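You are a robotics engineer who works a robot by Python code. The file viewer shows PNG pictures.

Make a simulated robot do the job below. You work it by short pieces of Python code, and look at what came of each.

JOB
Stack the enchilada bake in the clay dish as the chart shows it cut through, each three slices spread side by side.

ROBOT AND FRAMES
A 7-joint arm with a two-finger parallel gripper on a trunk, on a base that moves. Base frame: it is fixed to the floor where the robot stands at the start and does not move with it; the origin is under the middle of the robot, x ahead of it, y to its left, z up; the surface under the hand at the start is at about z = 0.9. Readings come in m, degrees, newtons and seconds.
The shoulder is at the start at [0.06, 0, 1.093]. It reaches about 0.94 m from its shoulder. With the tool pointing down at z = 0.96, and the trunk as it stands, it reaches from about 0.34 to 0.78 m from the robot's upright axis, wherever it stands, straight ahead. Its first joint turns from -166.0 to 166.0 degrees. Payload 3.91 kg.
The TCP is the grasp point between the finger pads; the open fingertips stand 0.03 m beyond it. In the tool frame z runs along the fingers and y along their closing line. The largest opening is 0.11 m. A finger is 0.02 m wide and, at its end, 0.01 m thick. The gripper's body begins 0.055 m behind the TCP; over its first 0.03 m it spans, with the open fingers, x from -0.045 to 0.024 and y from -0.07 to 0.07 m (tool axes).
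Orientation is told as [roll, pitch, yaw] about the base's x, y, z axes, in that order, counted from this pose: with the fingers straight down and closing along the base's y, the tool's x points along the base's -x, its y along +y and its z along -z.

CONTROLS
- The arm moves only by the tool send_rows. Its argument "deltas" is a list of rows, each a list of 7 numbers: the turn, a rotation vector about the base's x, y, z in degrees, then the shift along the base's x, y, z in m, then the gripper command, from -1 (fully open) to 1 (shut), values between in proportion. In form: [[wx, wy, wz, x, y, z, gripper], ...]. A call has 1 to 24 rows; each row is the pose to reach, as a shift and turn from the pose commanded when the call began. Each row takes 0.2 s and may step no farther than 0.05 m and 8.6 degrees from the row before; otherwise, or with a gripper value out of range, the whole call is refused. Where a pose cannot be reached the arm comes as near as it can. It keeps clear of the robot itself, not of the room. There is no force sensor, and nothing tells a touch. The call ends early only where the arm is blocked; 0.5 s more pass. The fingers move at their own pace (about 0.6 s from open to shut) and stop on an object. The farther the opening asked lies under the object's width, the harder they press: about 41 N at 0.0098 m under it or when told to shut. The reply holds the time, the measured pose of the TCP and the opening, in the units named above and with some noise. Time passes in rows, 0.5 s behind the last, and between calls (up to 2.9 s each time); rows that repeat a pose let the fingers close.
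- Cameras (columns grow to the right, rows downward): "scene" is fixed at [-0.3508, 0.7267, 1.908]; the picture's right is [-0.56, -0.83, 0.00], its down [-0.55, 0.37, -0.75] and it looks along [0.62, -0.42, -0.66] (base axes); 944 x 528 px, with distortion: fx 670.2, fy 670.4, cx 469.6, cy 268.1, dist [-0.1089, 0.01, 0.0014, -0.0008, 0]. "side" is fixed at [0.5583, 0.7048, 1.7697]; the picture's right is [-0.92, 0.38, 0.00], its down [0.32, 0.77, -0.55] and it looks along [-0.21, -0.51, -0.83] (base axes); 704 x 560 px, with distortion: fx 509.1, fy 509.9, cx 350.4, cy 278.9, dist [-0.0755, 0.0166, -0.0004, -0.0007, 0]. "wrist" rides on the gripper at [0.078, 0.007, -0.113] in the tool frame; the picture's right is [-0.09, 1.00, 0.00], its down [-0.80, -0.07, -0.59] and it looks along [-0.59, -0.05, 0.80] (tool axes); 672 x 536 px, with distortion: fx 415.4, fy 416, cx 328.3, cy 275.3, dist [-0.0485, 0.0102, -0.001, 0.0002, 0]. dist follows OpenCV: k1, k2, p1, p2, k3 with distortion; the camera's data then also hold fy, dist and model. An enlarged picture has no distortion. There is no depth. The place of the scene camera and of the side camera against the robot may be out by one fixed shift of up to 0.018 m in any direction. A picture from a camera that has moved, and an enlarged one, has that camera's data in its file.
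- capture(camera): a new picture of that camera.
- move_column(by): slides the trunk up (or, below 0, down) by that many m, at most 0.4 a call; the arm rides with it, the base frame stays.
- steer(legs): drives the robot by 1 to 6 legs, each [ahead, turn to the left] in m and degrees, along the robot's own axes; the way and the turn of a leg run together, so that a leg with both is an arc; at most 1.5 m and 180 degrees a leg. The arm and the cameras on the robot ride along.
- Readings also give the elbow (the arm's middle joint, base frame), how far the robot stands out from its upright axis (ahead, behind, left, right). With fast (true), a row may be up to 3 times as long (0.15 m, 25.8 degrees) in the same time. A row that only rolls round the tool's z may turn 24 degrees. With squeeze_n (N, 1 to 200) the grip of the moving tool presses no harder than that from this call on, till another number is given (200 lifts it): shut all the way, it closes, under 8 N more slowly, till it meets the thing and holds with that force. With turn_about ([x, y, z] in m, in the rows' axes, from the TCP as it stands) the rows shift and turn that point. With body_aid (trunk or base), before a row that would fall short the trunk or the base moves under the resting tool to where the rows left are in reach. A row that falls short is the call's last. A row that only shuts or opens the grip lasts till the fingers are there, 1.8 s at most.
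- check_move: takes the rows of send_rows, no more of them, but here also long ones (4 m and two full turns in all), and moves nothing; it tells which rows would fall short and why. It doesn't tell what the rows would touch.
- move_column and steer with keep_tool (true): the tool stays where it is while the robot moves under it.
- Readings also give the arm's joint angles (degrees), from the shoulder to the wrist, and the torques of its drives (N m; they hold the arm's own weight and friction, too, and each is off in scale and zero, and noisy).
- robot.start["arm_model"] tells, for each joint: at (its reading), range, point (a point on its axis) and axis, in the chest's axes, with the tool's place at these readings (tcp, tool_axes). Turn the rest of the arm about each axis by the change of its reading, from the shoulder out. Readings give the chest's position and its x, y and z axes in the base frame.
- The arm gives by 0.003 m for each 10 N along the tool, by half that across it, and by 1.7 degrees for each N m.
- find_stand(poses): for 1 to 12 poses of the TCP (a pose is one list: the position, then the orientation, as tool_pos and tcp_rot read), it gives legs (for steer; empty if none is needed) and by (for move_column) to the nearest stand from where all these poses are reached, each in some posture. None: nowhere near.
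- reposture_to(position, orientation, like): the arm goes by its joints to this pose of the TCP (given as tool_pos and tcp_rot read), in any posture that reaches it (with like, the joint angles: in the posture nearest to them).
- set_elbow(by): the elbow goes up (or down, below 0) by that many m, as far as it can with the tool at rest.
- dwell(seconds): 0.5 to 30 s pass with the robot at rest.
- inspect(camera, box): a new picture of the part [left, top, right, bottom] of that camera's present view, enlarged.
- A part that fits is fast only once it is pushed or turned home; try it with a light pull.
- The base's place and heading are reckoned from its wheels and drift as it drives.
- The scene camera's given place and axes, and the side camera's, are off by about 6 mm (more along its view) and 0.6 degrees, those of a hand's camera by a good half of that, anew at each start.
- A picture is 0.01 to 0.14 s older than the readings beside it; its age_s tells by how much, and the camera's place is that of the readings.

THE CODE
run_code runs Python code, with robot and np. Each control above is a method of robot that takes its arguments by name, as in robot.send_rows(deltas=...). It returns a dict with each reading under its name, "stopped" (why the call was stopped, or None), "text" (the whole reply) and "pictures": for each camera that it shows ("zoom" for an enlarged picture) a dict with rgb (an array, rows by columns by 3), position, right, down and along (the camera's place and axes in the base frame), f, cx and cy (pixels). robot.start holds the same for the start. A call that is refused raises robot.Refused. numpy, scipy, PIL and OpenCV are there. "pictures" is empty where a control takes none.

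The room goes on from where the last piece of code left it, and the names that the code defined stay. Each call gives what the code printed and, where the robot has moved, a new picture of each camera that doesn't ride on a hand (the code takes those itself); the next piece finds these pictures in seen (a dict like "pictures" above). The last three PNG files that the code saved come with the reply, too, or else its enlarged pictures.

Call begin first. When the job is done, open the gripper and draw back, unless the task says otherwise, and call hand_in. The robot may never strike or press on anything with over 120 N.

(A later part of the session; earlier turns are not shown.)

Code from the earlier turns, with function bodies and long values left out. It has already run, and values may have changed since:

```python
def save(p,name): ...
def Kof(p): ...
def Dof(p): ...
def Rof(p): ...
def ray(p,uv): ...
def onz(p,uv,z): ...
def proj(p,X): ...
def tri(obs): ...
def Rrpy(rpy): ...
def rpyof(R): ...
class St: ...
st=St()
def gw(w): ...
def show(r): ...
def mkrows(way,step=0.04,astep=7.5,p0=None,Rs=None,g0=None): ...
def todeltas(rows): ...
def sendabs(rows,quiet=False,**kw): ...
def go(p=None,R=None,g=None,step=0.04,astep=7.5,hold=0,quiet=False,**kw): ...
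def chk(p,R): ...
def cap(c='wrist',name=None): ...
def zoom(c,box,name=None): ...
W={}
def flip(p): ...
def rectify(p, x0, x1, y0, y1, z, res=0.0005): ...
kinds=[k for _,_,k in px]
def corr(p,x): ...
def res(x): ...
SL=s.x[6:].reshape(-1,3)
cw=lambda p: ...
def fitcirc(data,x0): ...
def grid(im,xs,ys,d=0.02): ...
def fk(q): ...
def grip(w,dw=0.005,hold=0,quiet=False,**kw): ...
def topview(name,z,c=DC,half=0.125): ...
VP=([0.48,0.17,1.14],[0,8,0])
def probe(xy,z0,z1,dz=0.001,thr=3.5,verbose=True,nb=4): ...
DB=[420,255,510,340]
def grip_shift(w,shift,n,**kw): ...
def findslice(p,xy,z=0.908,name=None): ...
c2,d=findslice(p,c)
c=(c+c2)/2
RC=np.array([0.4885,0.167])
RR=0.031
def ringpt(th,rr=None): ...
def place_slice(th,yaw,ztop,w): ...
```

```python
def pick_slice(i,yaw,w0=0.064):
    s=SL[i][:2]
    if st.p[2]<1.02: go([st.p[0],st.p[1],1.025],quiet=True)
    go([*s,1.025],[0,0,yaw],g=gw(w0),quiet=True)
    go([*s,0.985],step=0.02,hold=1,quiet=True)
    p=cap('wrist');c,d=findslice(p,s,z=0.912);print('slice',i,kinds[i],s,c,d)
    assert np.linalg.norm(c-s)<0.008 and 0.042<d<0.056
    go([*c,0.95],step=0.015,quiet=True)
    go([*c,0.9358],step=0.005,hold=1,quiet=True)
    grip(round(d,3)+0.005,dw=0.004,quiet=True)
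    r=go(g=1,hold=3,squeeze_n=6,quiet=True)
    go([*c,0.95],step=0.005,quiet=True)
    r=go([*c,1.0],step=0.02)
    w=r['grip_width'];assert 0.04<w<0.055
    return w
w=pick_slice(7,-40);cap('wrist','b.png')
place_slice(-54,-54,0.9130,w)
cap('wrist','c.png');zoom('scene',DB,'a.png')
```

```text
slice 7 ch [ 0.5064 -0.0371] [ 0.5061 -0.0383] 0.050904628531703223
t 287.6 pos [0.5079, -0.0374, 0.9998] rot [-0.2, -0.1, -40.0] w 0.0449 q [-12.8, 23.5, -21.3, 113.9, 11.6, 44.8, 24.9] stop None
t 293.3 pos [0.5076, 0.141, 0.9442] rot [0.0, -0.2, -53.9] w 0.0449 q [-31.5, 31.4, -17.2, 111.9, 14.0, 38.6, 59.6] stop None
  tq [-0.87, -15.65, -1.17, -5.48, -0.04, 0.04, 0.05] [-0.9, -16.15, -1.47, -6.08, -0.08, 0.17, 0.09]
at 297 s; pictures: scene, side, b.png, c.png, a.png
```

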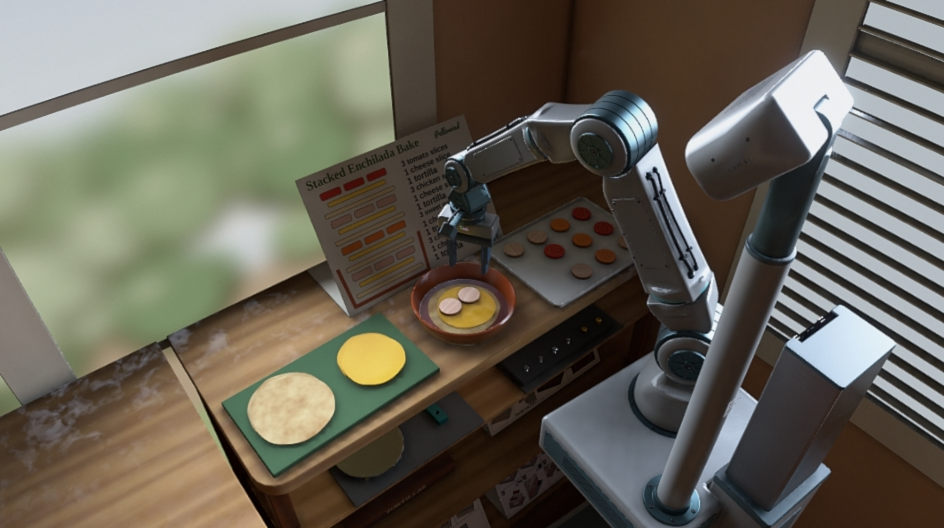

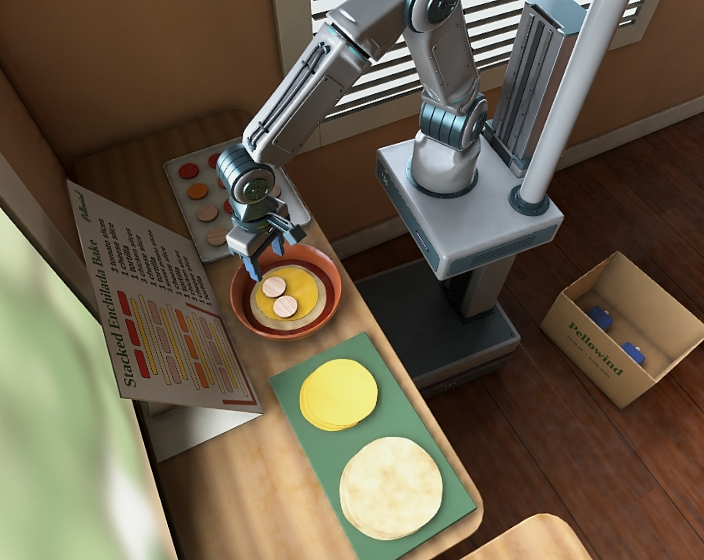

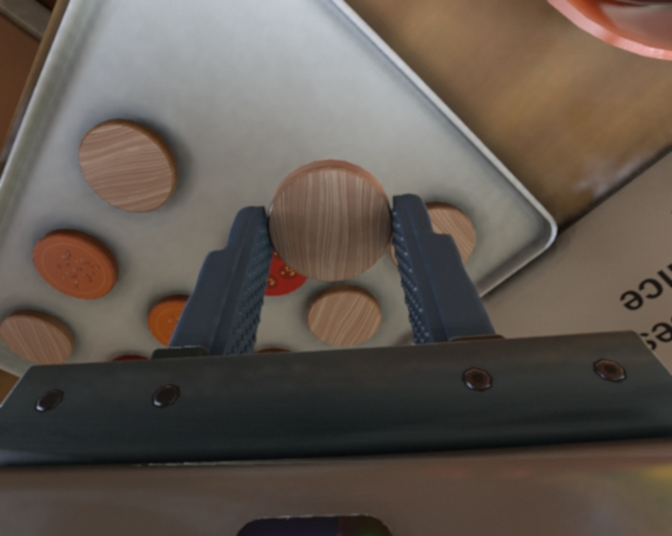

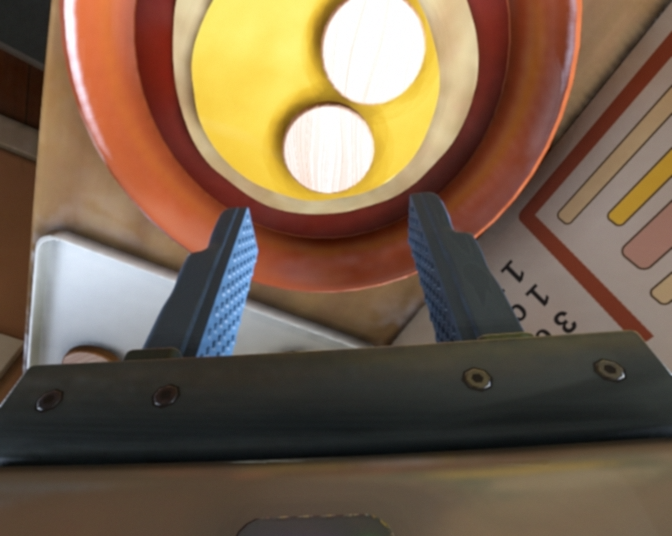

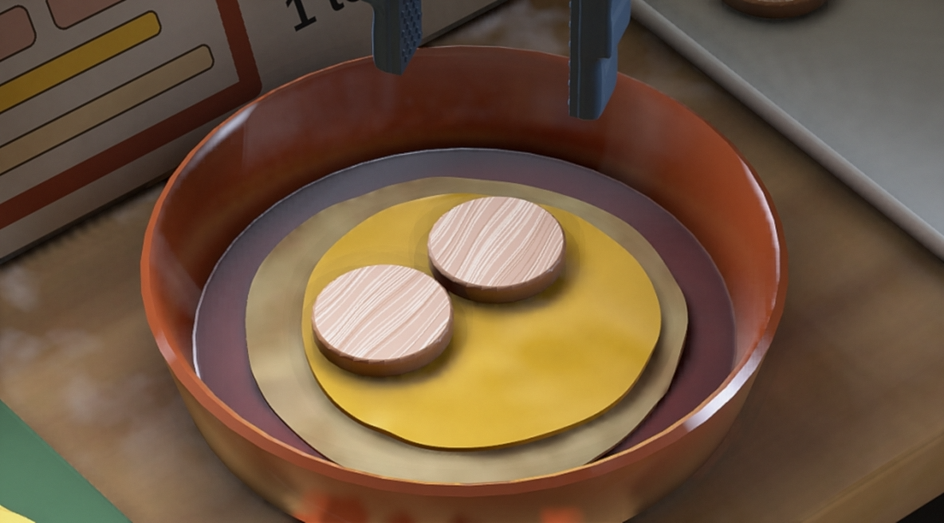

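```python
w=pick_slice(2,35)
place_slice(186,6,0.9130,w)
go(*VP,g=-1)
W['L3']=topview('a.png',0.920)
zoom('scene',DB,'b.png');zoom('side',[230,240,345,340],'c.png')
```

```text
slice 2 ch [ 0.4365 -0.1112] [ 0.4365 -0.1112] 0.05043899052641664
t 308.1 pos [0.4364, -0.1117, 1.0014] rot [0.1, 0.1, 34.9] w 0.0447 q [5.1, 15.9, -12.9, 124.5, 5.6, 40.2, -56.7] stop None
t 314.4 pos [0.4566, 0.1639, 0.944] rot [0.0, 0.2, 6.2] w 0.0447 q [-27.6, 26.4, -6.2, 119.6, 4.9, 34.3, 11.7] stop None
  tq [-1.35, -14.46, -0.59, -5.51, -0.07, 0.05, 0.05] [-0.88, -14.06, -0.36, -5.73, -0.01, 0.02, 0.06]
t 318.4 pos [0.4794, 0.1688, 1.1404] rot [0.0, 7.9, 0.0] w 0.1099 q [-26.9, 16.2, -7.7, 97.3, 4.9, 74.1, 17.7] stop None
at 318 s; pictures: scene, side, a.png, b.png, c.png
```

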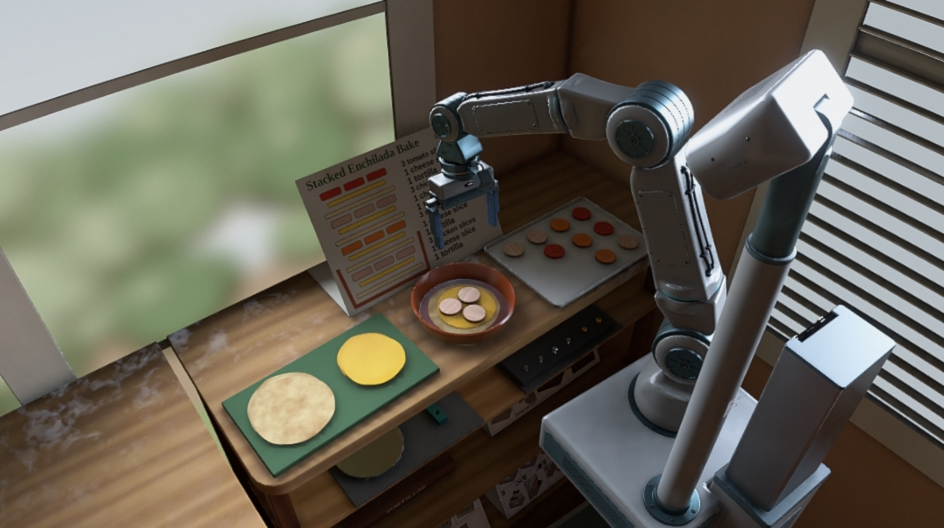

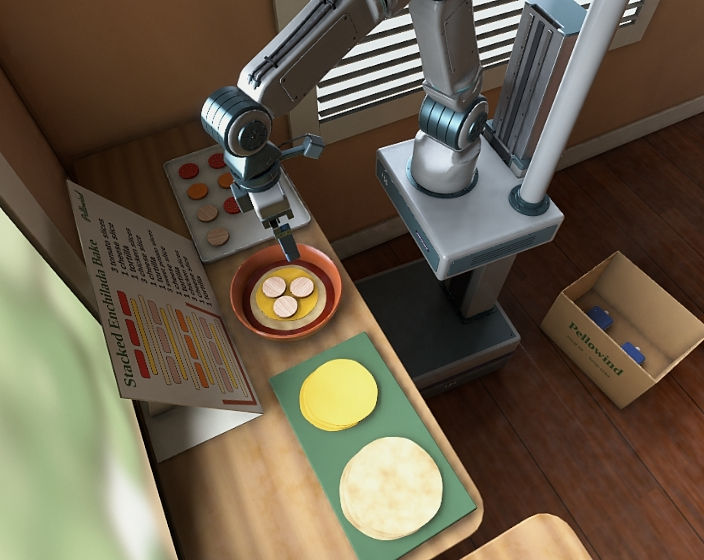

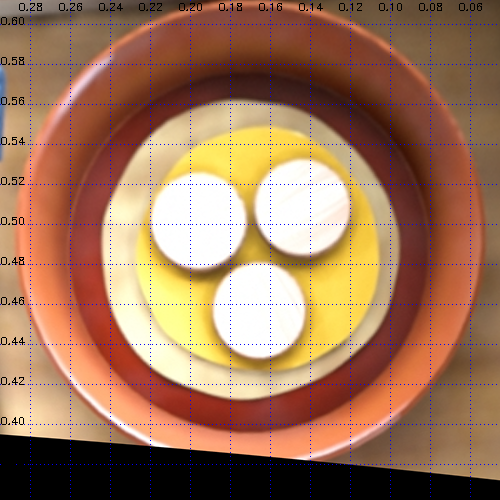

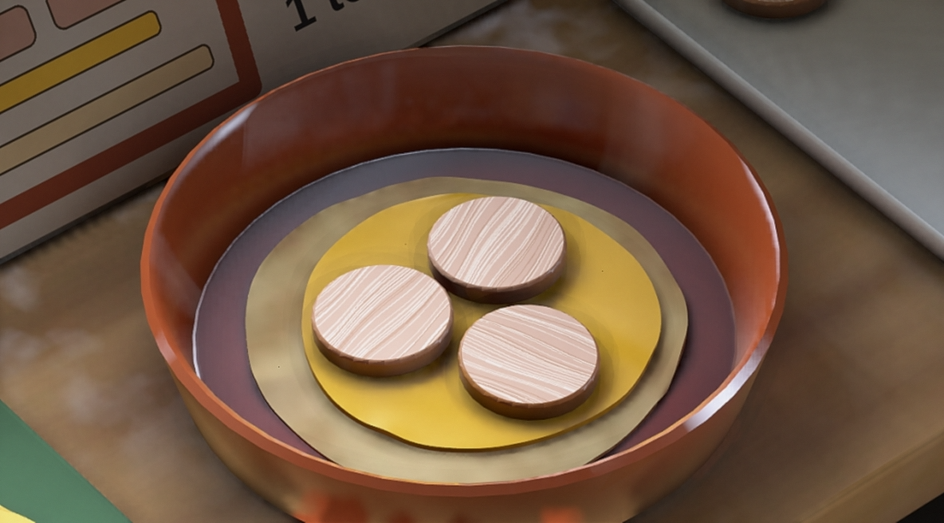

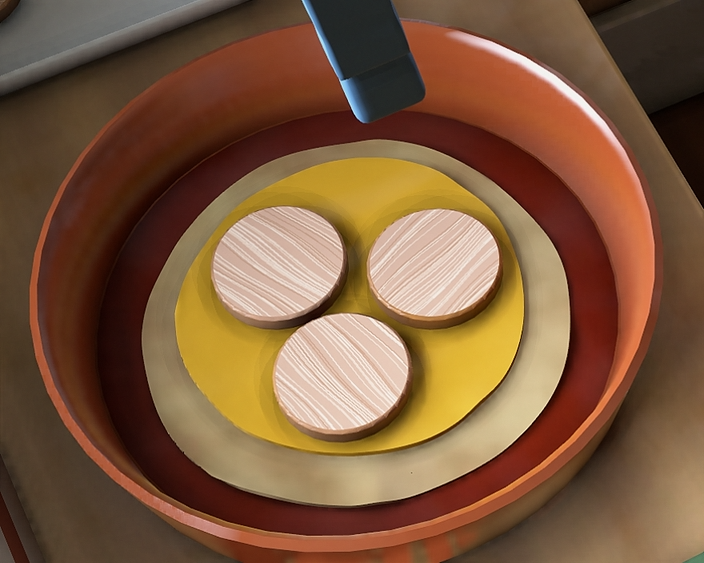

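```python
go([0.44,0.40,1.10],[0,0,3],quiet=True)
go([0.44,0.53,1.08],[0,0,30],quiet=True,squeeze_n=200)
go([0.45,0.57,1.07],[0,8,0])
p=cap();a,xs,ys=rectify(cw(p),0.33,0.55,0.46,0.68,0.9175);save(grid(a,xs,ys),'a.png')
zoom('scene',[235,360,355,455],'b.png')
```

```text
t 322.9 pos [0.4494, 0.5703, 1.07] rot [-0.1, 8.1, 0.0] w 0.1099 q [-53.0, 64.2, 3.5, 24.3, 3.4, 96.3, 54.9] stop None
at 323 s; pictures: scene, side, a.png, b.png
```

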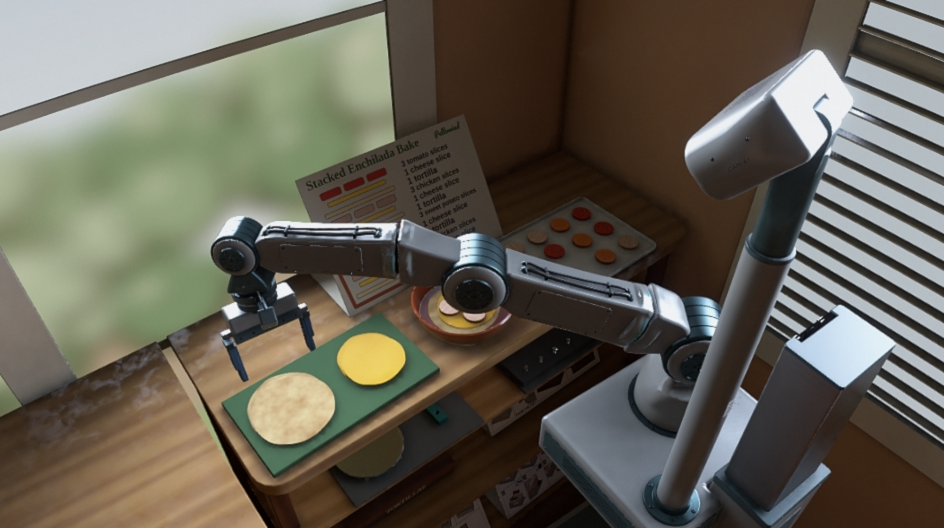

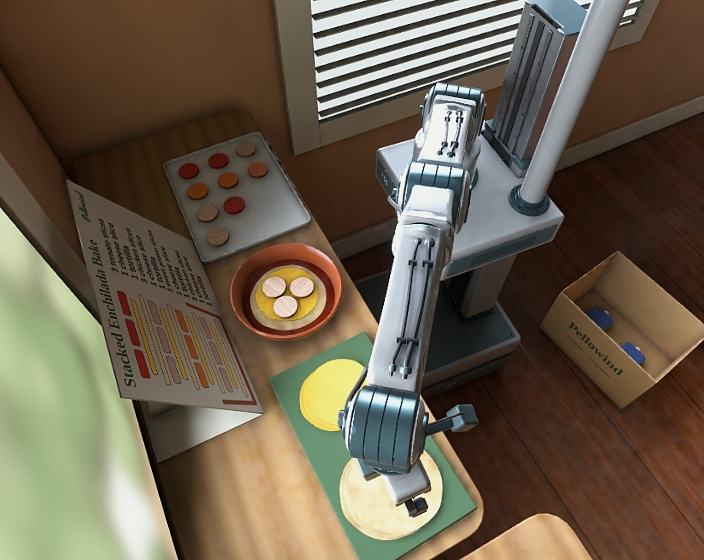

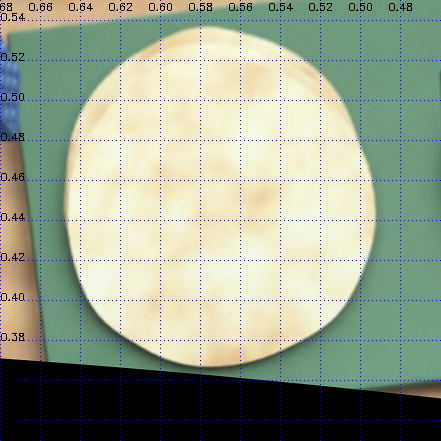

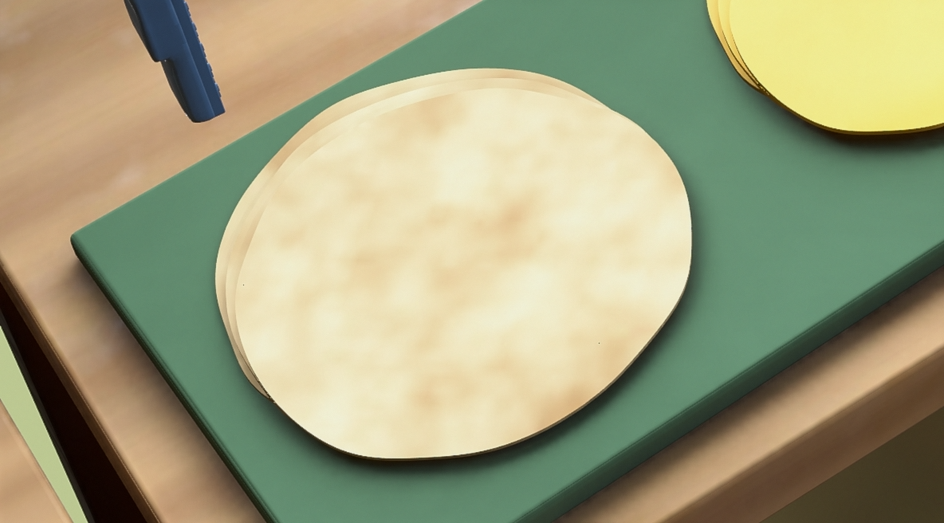

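```python
TB=[225,335,375,460]
tc=[0.4435,0.571]
go([*tc,1.0],[0,0,6],g=gw(0.07),quiet=True)
go([*tc,0.965],step=0.015,quiet=True)
go([*tc,0.956],step=0.005,quiet=True)
o=probe(tc,0.955,0.942,thr=3.5)
grip(0.050)
zoom('scene',TB,'a.png');cap('wrist','b.png')
```

```text
0.9550 -1.7mm -0.0N | 0.9540 -1.3mm 0.3N | 0.9530 0.2mm 0.2N | 0.9520 -0.1mm -0.2N | 0.9510 1.3mm -0.5N | 0.9500 -1.6mm -0.0N | 0.9490 -0.8mm 0.0N | 0.9480 -1.4mm -0.5N | 0.9470 -0.9mm 1.9N | 0.9460 0.1mm 1.6N | 0.9450 2.4mm 4.2N
t 332.7 pos [0.4421, 0.5713, 0.9473] rot [0.0, -0.4, 6.0] w 0.0503 q [-55.8, 60.3, 1.2, 52.0, -1.4, 67.5, 50.9] stop None
  tq [-0.6, -21.38, 0.21, -6.42, 0.04, 0.04, -0.02]
at 333 s; pictures: scene, side, a.png, b.png
```

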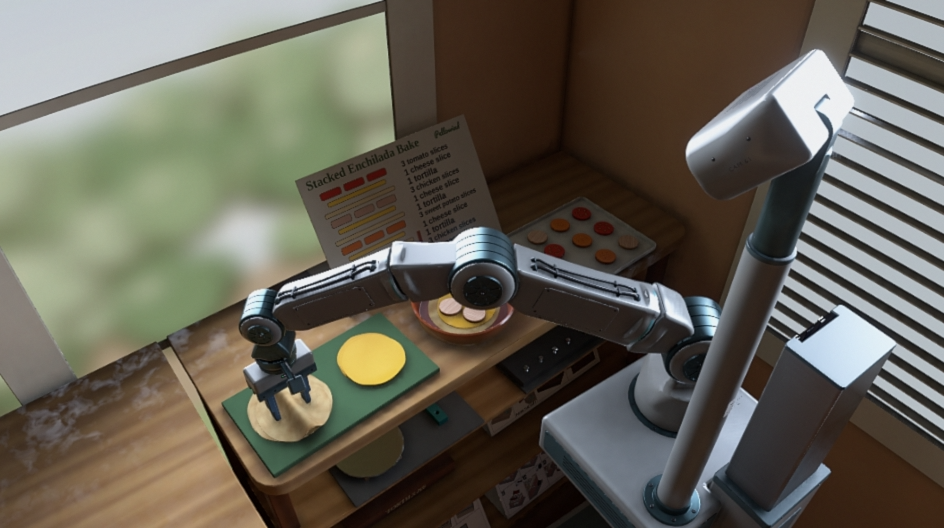

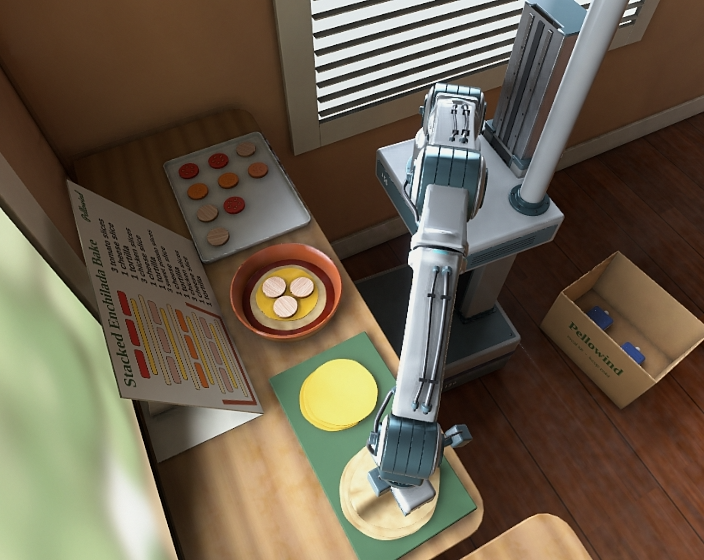

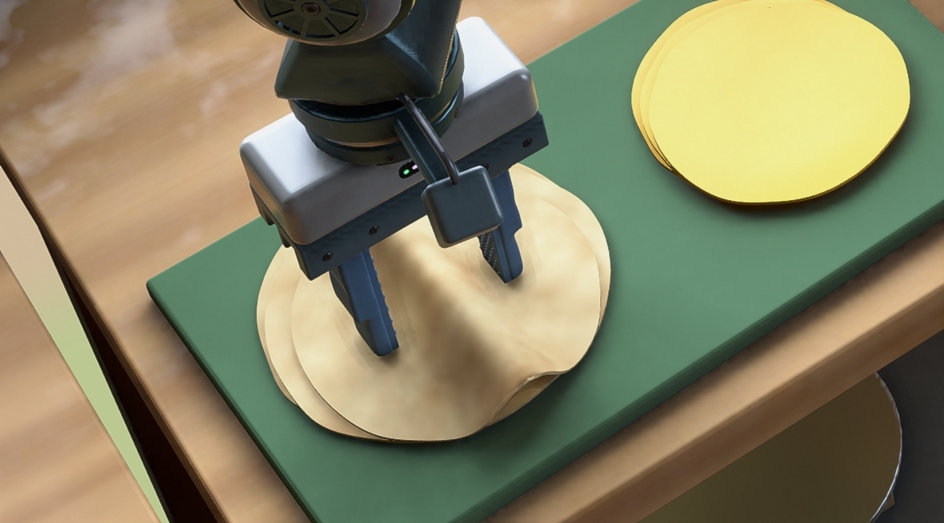

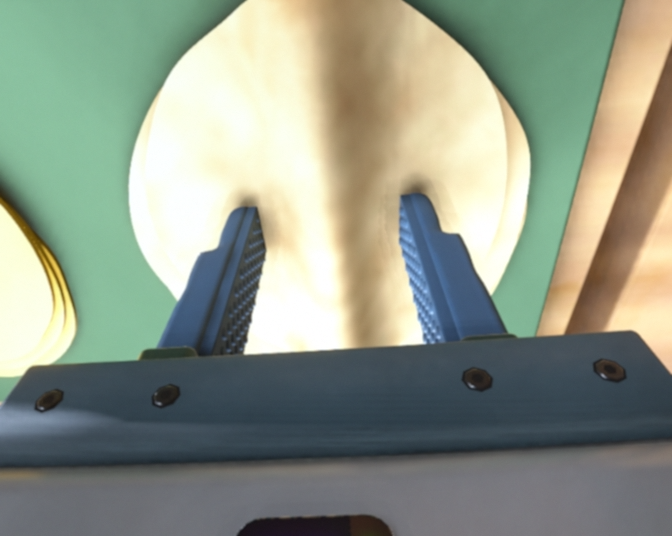

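```python
grip(0.010)
zoom('scene',TB,'a.png')
grip(0.002,dw=0.004,hold=2)
go([*tc,0.97],step=0.005,quiet=True)
go([*tc,1.04],step=0.01)
zoom('scene',[215,305,385,460],'b.png');cap('wrist','c.png')
```

```text
t 350.3 pos [0.4423, 0.5714, 0.9473] rot [0.1, -0.4, 6.1] w 0.0097 q [-55.7, 60.3, 1.3, 51.9, -1.3, 67.5, 50.7] stop None
  tq [0.19, -21.37, -0.08, -6.91, -0.14, 0.03, 0.01]
t 351.8 pos [0.4431, 0.5718, 0.9469] rot [-0.2, -0.1, 6.1] w 0.0032 q [-55.7, 60.8, 1.2, 51.0, -1.3, 68.3, 50.7] stop None
  tq [-0.59, -21.33, 0.29, -6.48, -0.01, 0.01, 0.05]
t 355.0 pos [0.4425, 0.5713, 1.0387] rot [-0.2, -0.1, 6.1] w 0.0032 q [-55.7, 56.3, 1.3, 44.6, -1.2, 79.3, 50.6] stop None
at 356 s; pictures: scene, side, a.png, b.png, c.png
```

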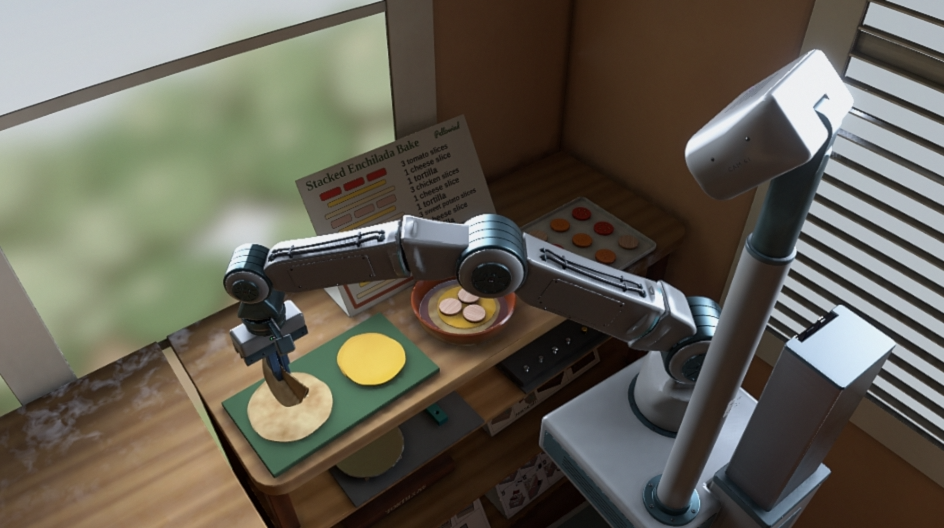

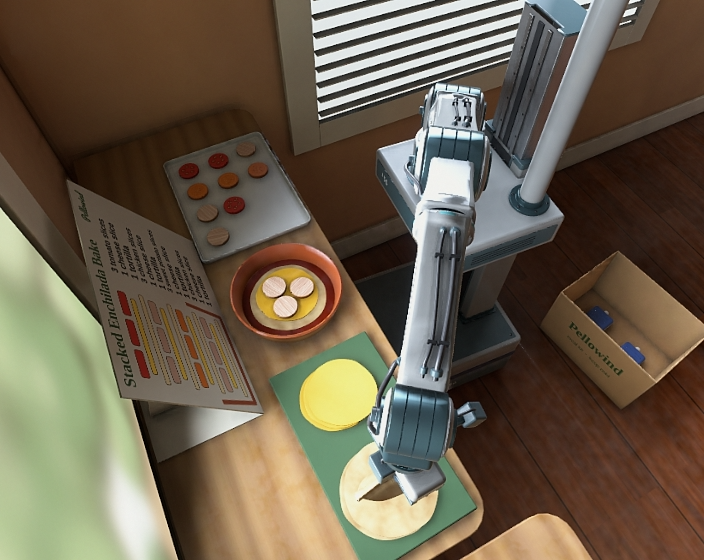

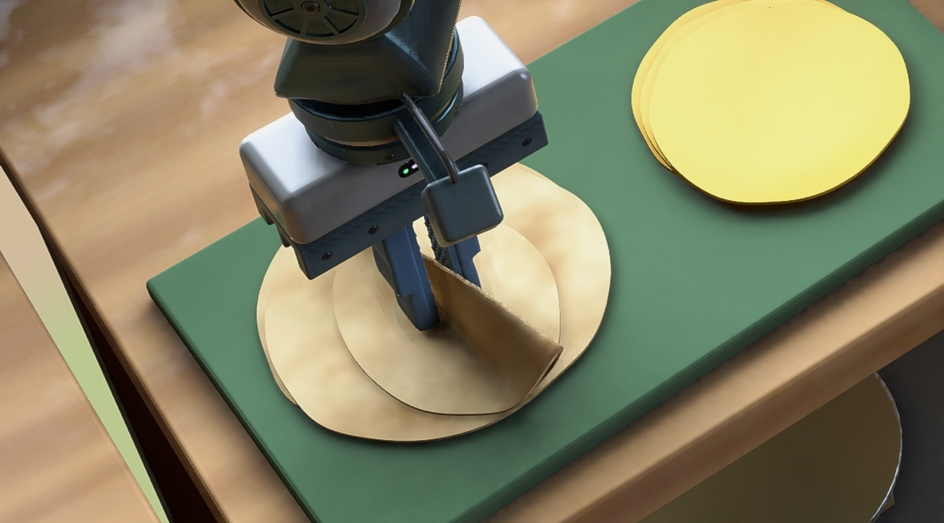

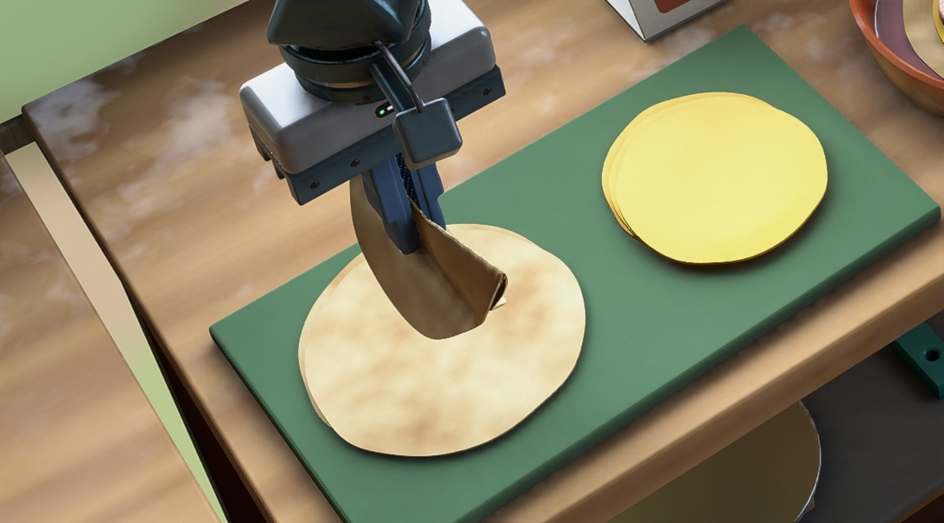

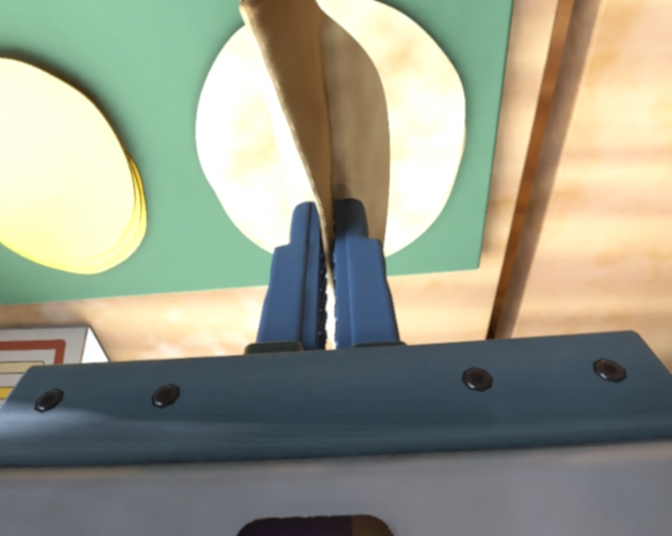

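```python
zoom('scene',[250,350,325,415],'a.png');zoom('wrist',[200,0,460,230],'b.png');zoom('side',[340,450,430,525],'c.png')
```

```text
at 356 s; pictures: a.png, b.png, c.png
```

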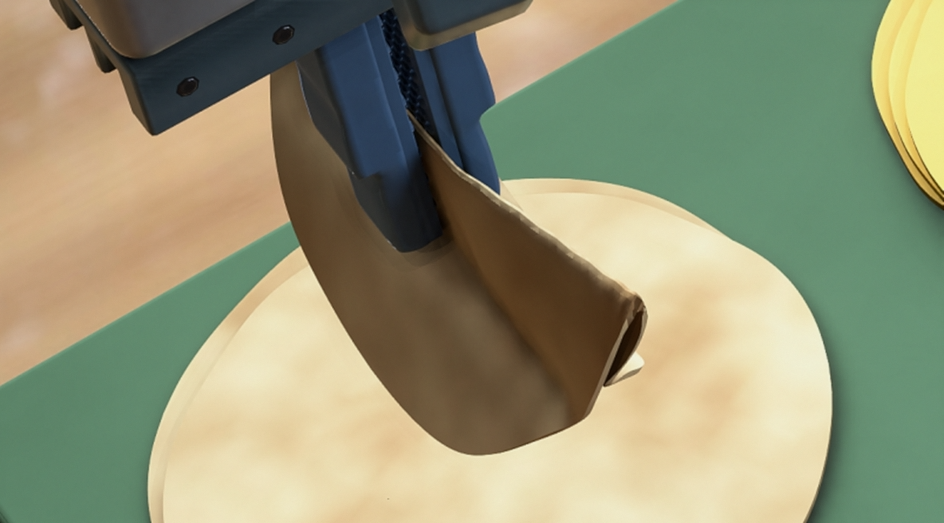

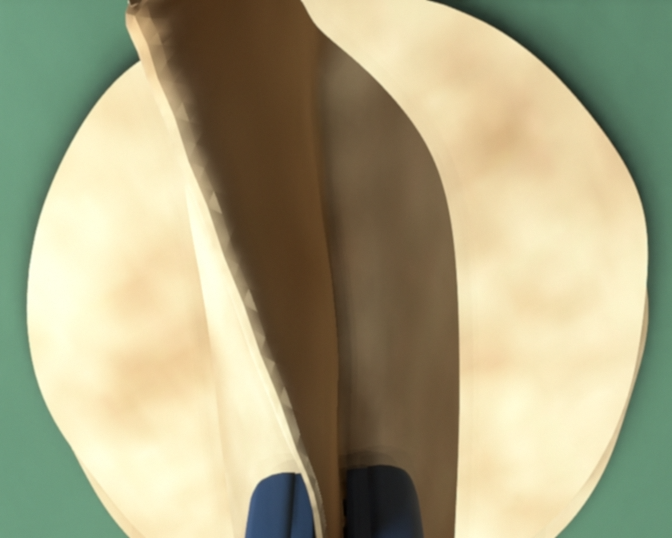

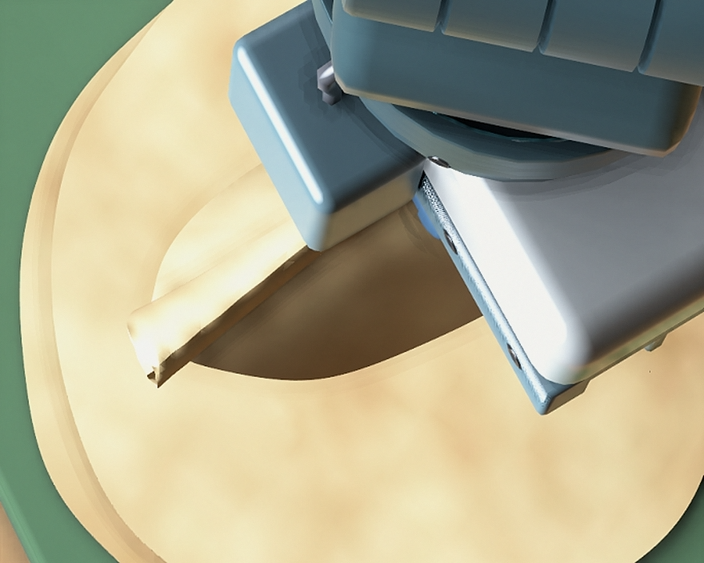

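```python
PC=np.array([0.4885,0.168])
go([0.45,0.55,1.07],step=0.015,quiet=True)
go([*PC,1.07],step=0.02,quiet=True)
go([*PC,0.995],step=0.01)
zoom('scene',DB,'a.png')
go([*PC,0.972],step=0.004)
zoom('scene',DB,'b.png');cap('wrist','c.png')
```

```text
t 363.9 pos [0.4879, 0.1681, 0.9948] rot [-0.1, -0.1, 6.0] w 0.0032 q [-25.1, 24.2, -4.4, 111.9, 2.5, 44.0, 13.2] stop None
t 366.2 pos [0.4884, 0.1687, 0.971] rot [-0.1, -0.1, 6.1] w 0.0032 q [-24.9, 26.5, -4.2, 112.9, 2.8, 40.7, 13.0] stop None
at 366 s; pictures: scene, side, a.png, b.png, c.png
```

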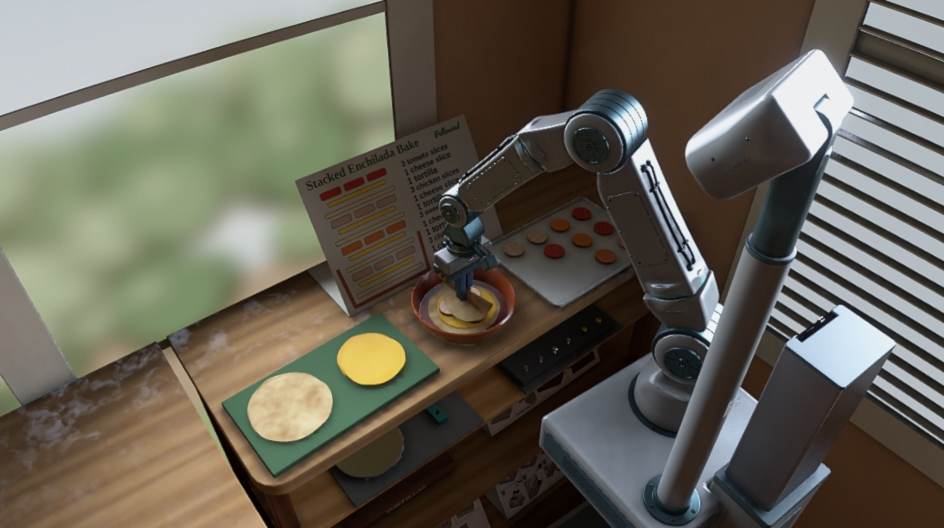

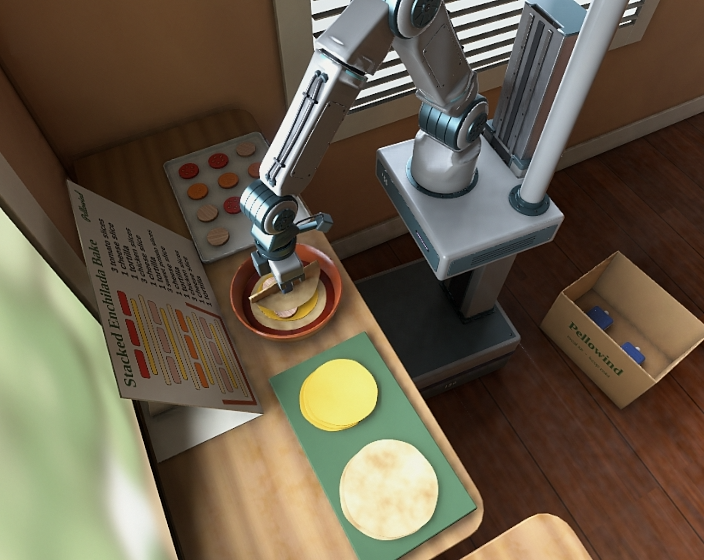

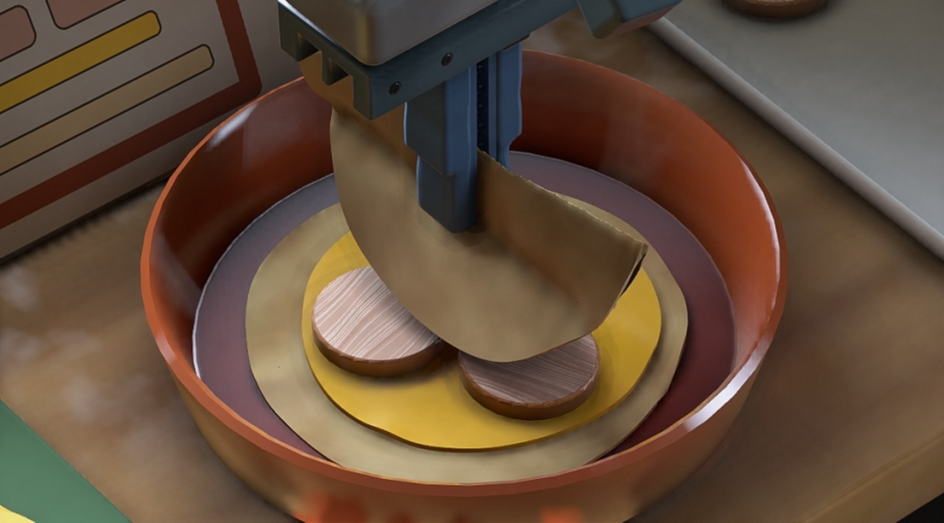

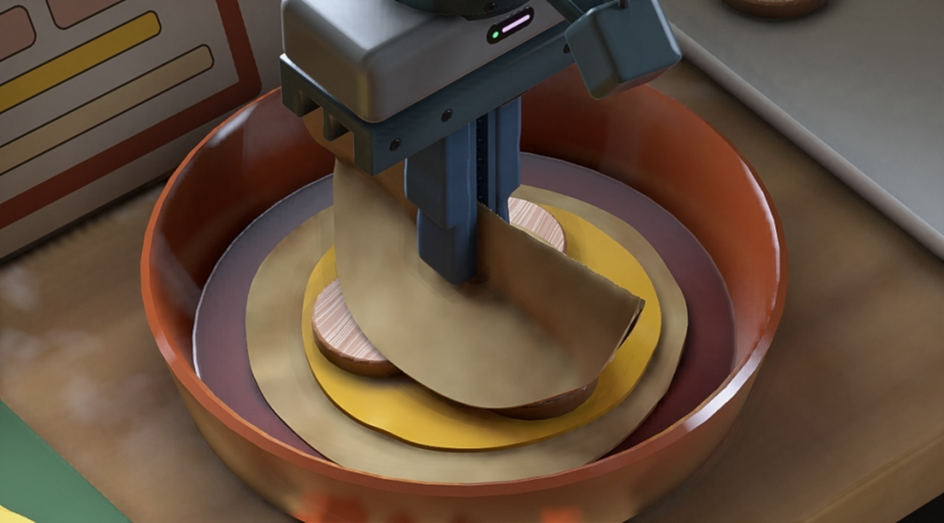

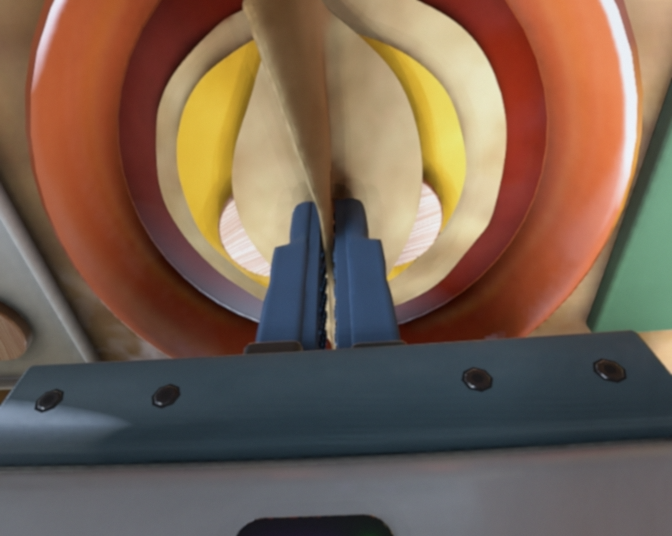

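```python
go([*PC,0.962],step=0.004,quiet=True)
o=probe(PC,0.961,0.949,thr=2.2)
zoom('scene',DB,'a.png')
grip(0.026,dw=0.004)
zoom('scene',DB,'b.png');cap('wrist','c.png')
```

```text
0.9610 1.4mm -0.0N | 0.9600 0.0mm -0.4N | 0.9590 0.3mm 0.4N | 0.9580 -0.6mm 0.3N | 0.9570 -1.1mm 0.8N | 0.9560 -0.2mm -0.4N | 0.9550 0.7mm -0.5N | 0.9540 -1.1mm 0.4N | 0.9530 -0.8mm 0.2N | 0.9520 -0.8mm 0.3N | 0.9510 0.0mm 2.7N
t 374.0 pos [0.4886, 0.1666, 0.9511] rot [0.0, -0.4, 6.0] w 0.0263 q [-24.7, 28.6, -3.9, 113.7, 3.0, 37.5, 12.8] stop None
  tq [-0.98, -13.54, -0.36, -5.0, -0.03, 0.33, 0.04]
at 374 s; pictures: scene, side, a.png, b.png, c.png
```

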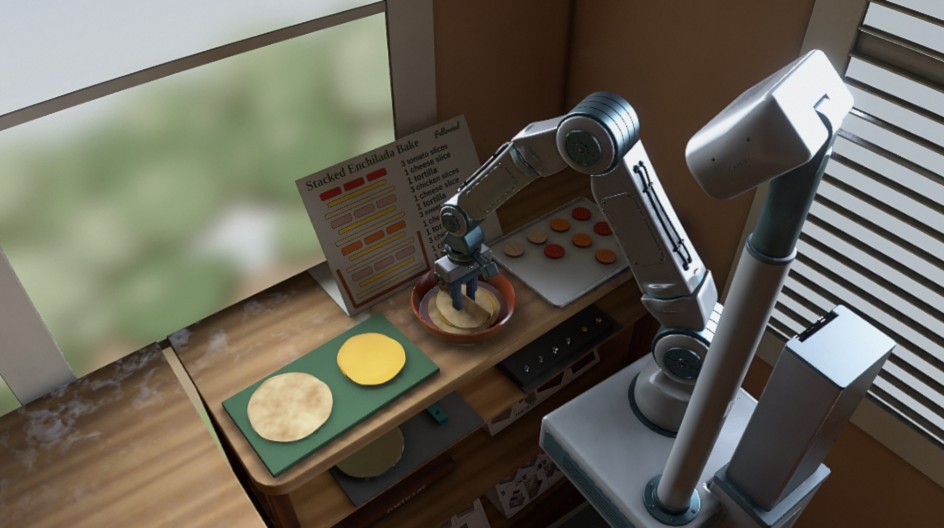

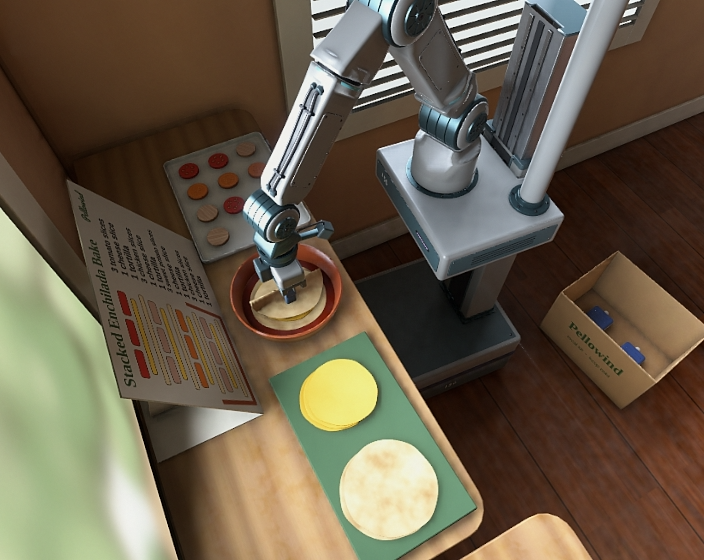

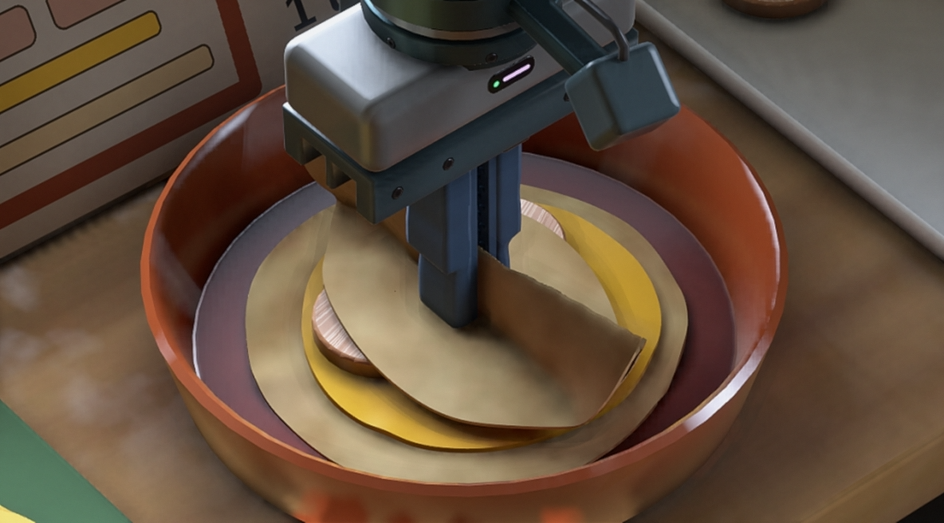

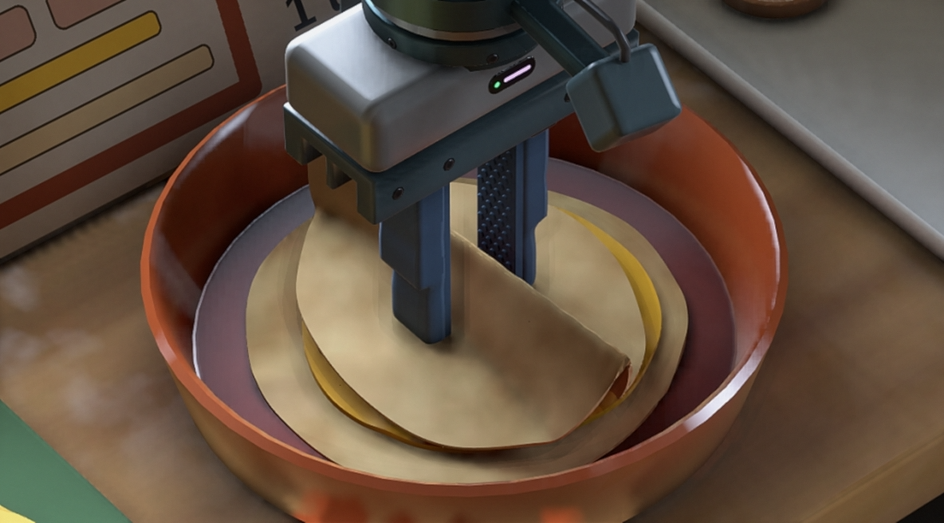

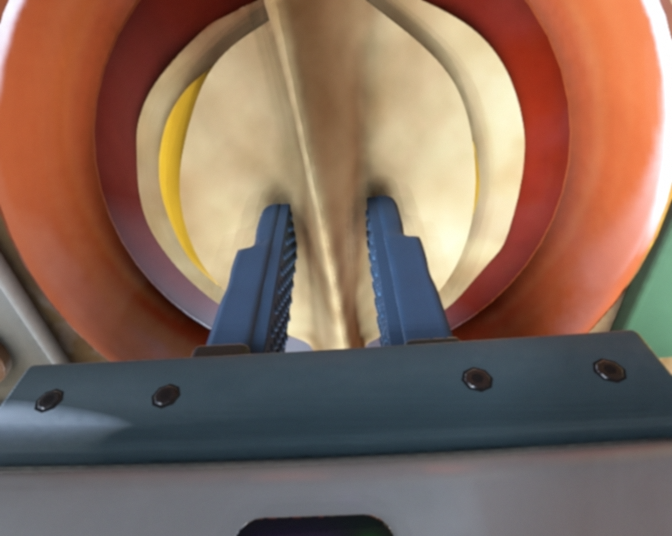

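```python
go([*PC,0.9515],quiet=True)
grip(0.052,dw=0.004)
zoom('scene',DB,'a.png')
grip(0.072,dw=0.004)
zoom('scene',DB,'b.png');cap('wrist','c.png')
```

```text
t 375.8 pos [0.4892, 0.1687, 0.9519] rot [-0.1, -0.3, 6.0] w 0.0521 q [-24.7, 28.7, -4.0, 113.5, 3.0, 37.7, 12.9] stop None
  tq [-0.03, -14.76, -0.27, -5.94, 0.02, 0.11, -0.03]
t 377.5 pos [0.4887, 0.1683, 0.9519] rot [0.0, -0.4, 6.0] w 0.0718 q [-24.7, 28.6, -4.0, 113.7, 2.9, 37.6, 12.9] stop None
  tq [-0.07, -14.79, -0.12, -5.23, -0.05, 0.13, -0.02]
at 378 s; pictures: scene, side, a.png, b.png, c.png
```

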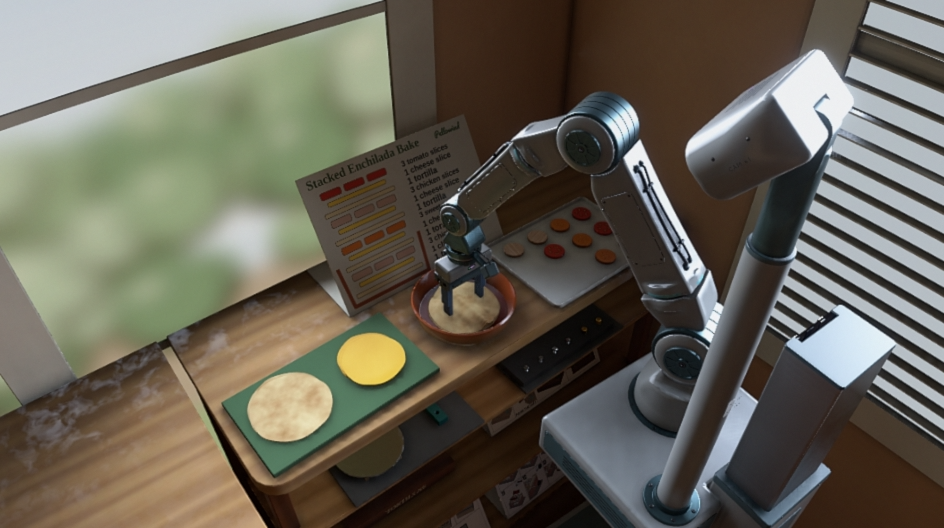

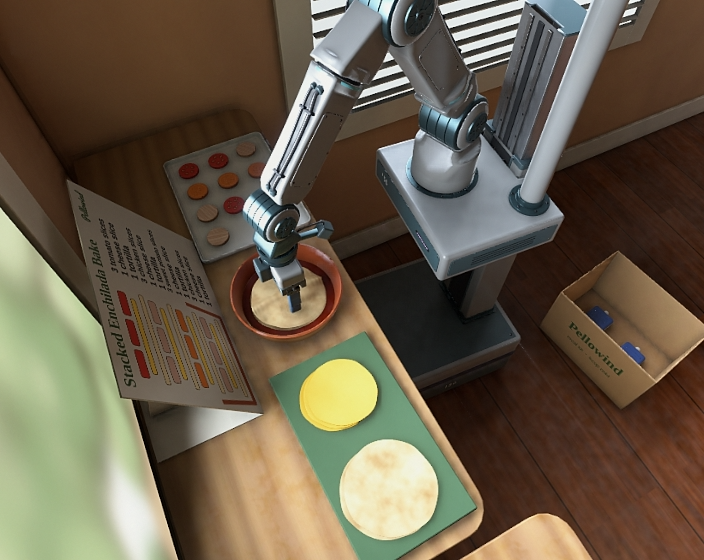

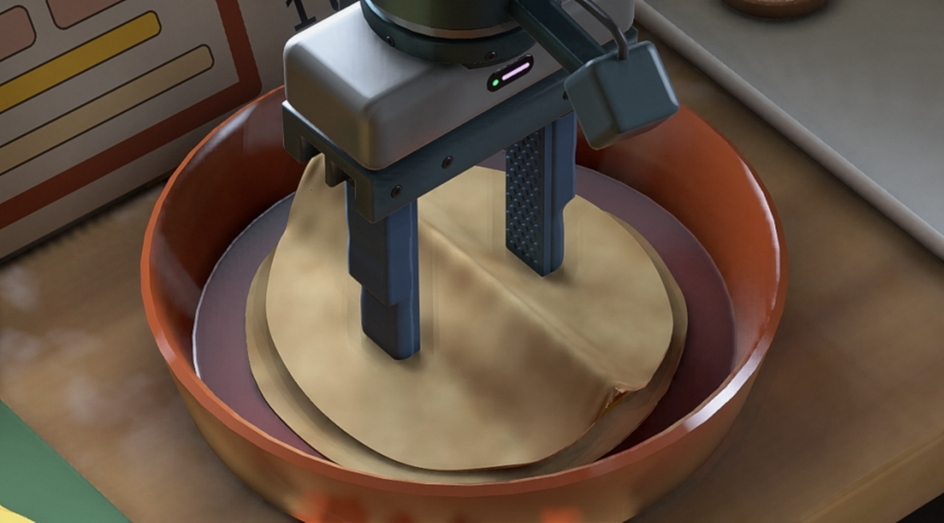

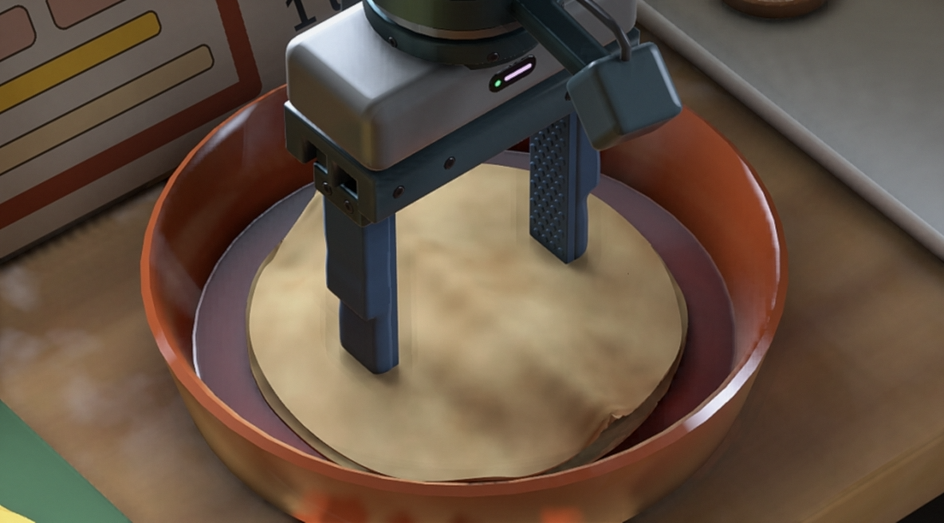

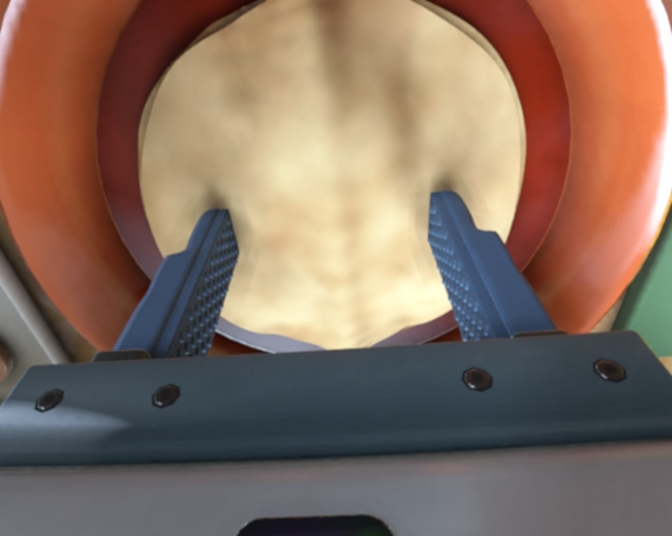

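```python
grip(0.076,dw=0.004)
go([*PC,0.97],step=0.005,quiet=True)
go([*PC,1.04],step=0.03,quiet=True)
go(*VP,g=-1)
W['L4']=topview('a.png',0.920)
zoom('scene',DB,'b.png');zoom('side',[230,240,345,340],'c.png')
```

```text
t 378.7 pos [0.4888, 0.1684, 0.9519] rot [0.0, -0.4, 6.0] w 0.0757 q [-24.7, 28.6, -4.0, 113.7, 3.0, 37.6, 12.9] stop None
  tq [-0.48, -14.9, -0.1, -5.58, -0.06, 0.18, 0.0]
t 382.0 pos [0.479, 0.169, 1.1404] rot [0.2, 8.1, -0.1] w 0.1099 q [-24.4, 16.2, -4.7, 97.3, 4.3, 74.2, 18.5] stop None
at 382 s; pictures: scene, side, a.png, b.png, c.png
```

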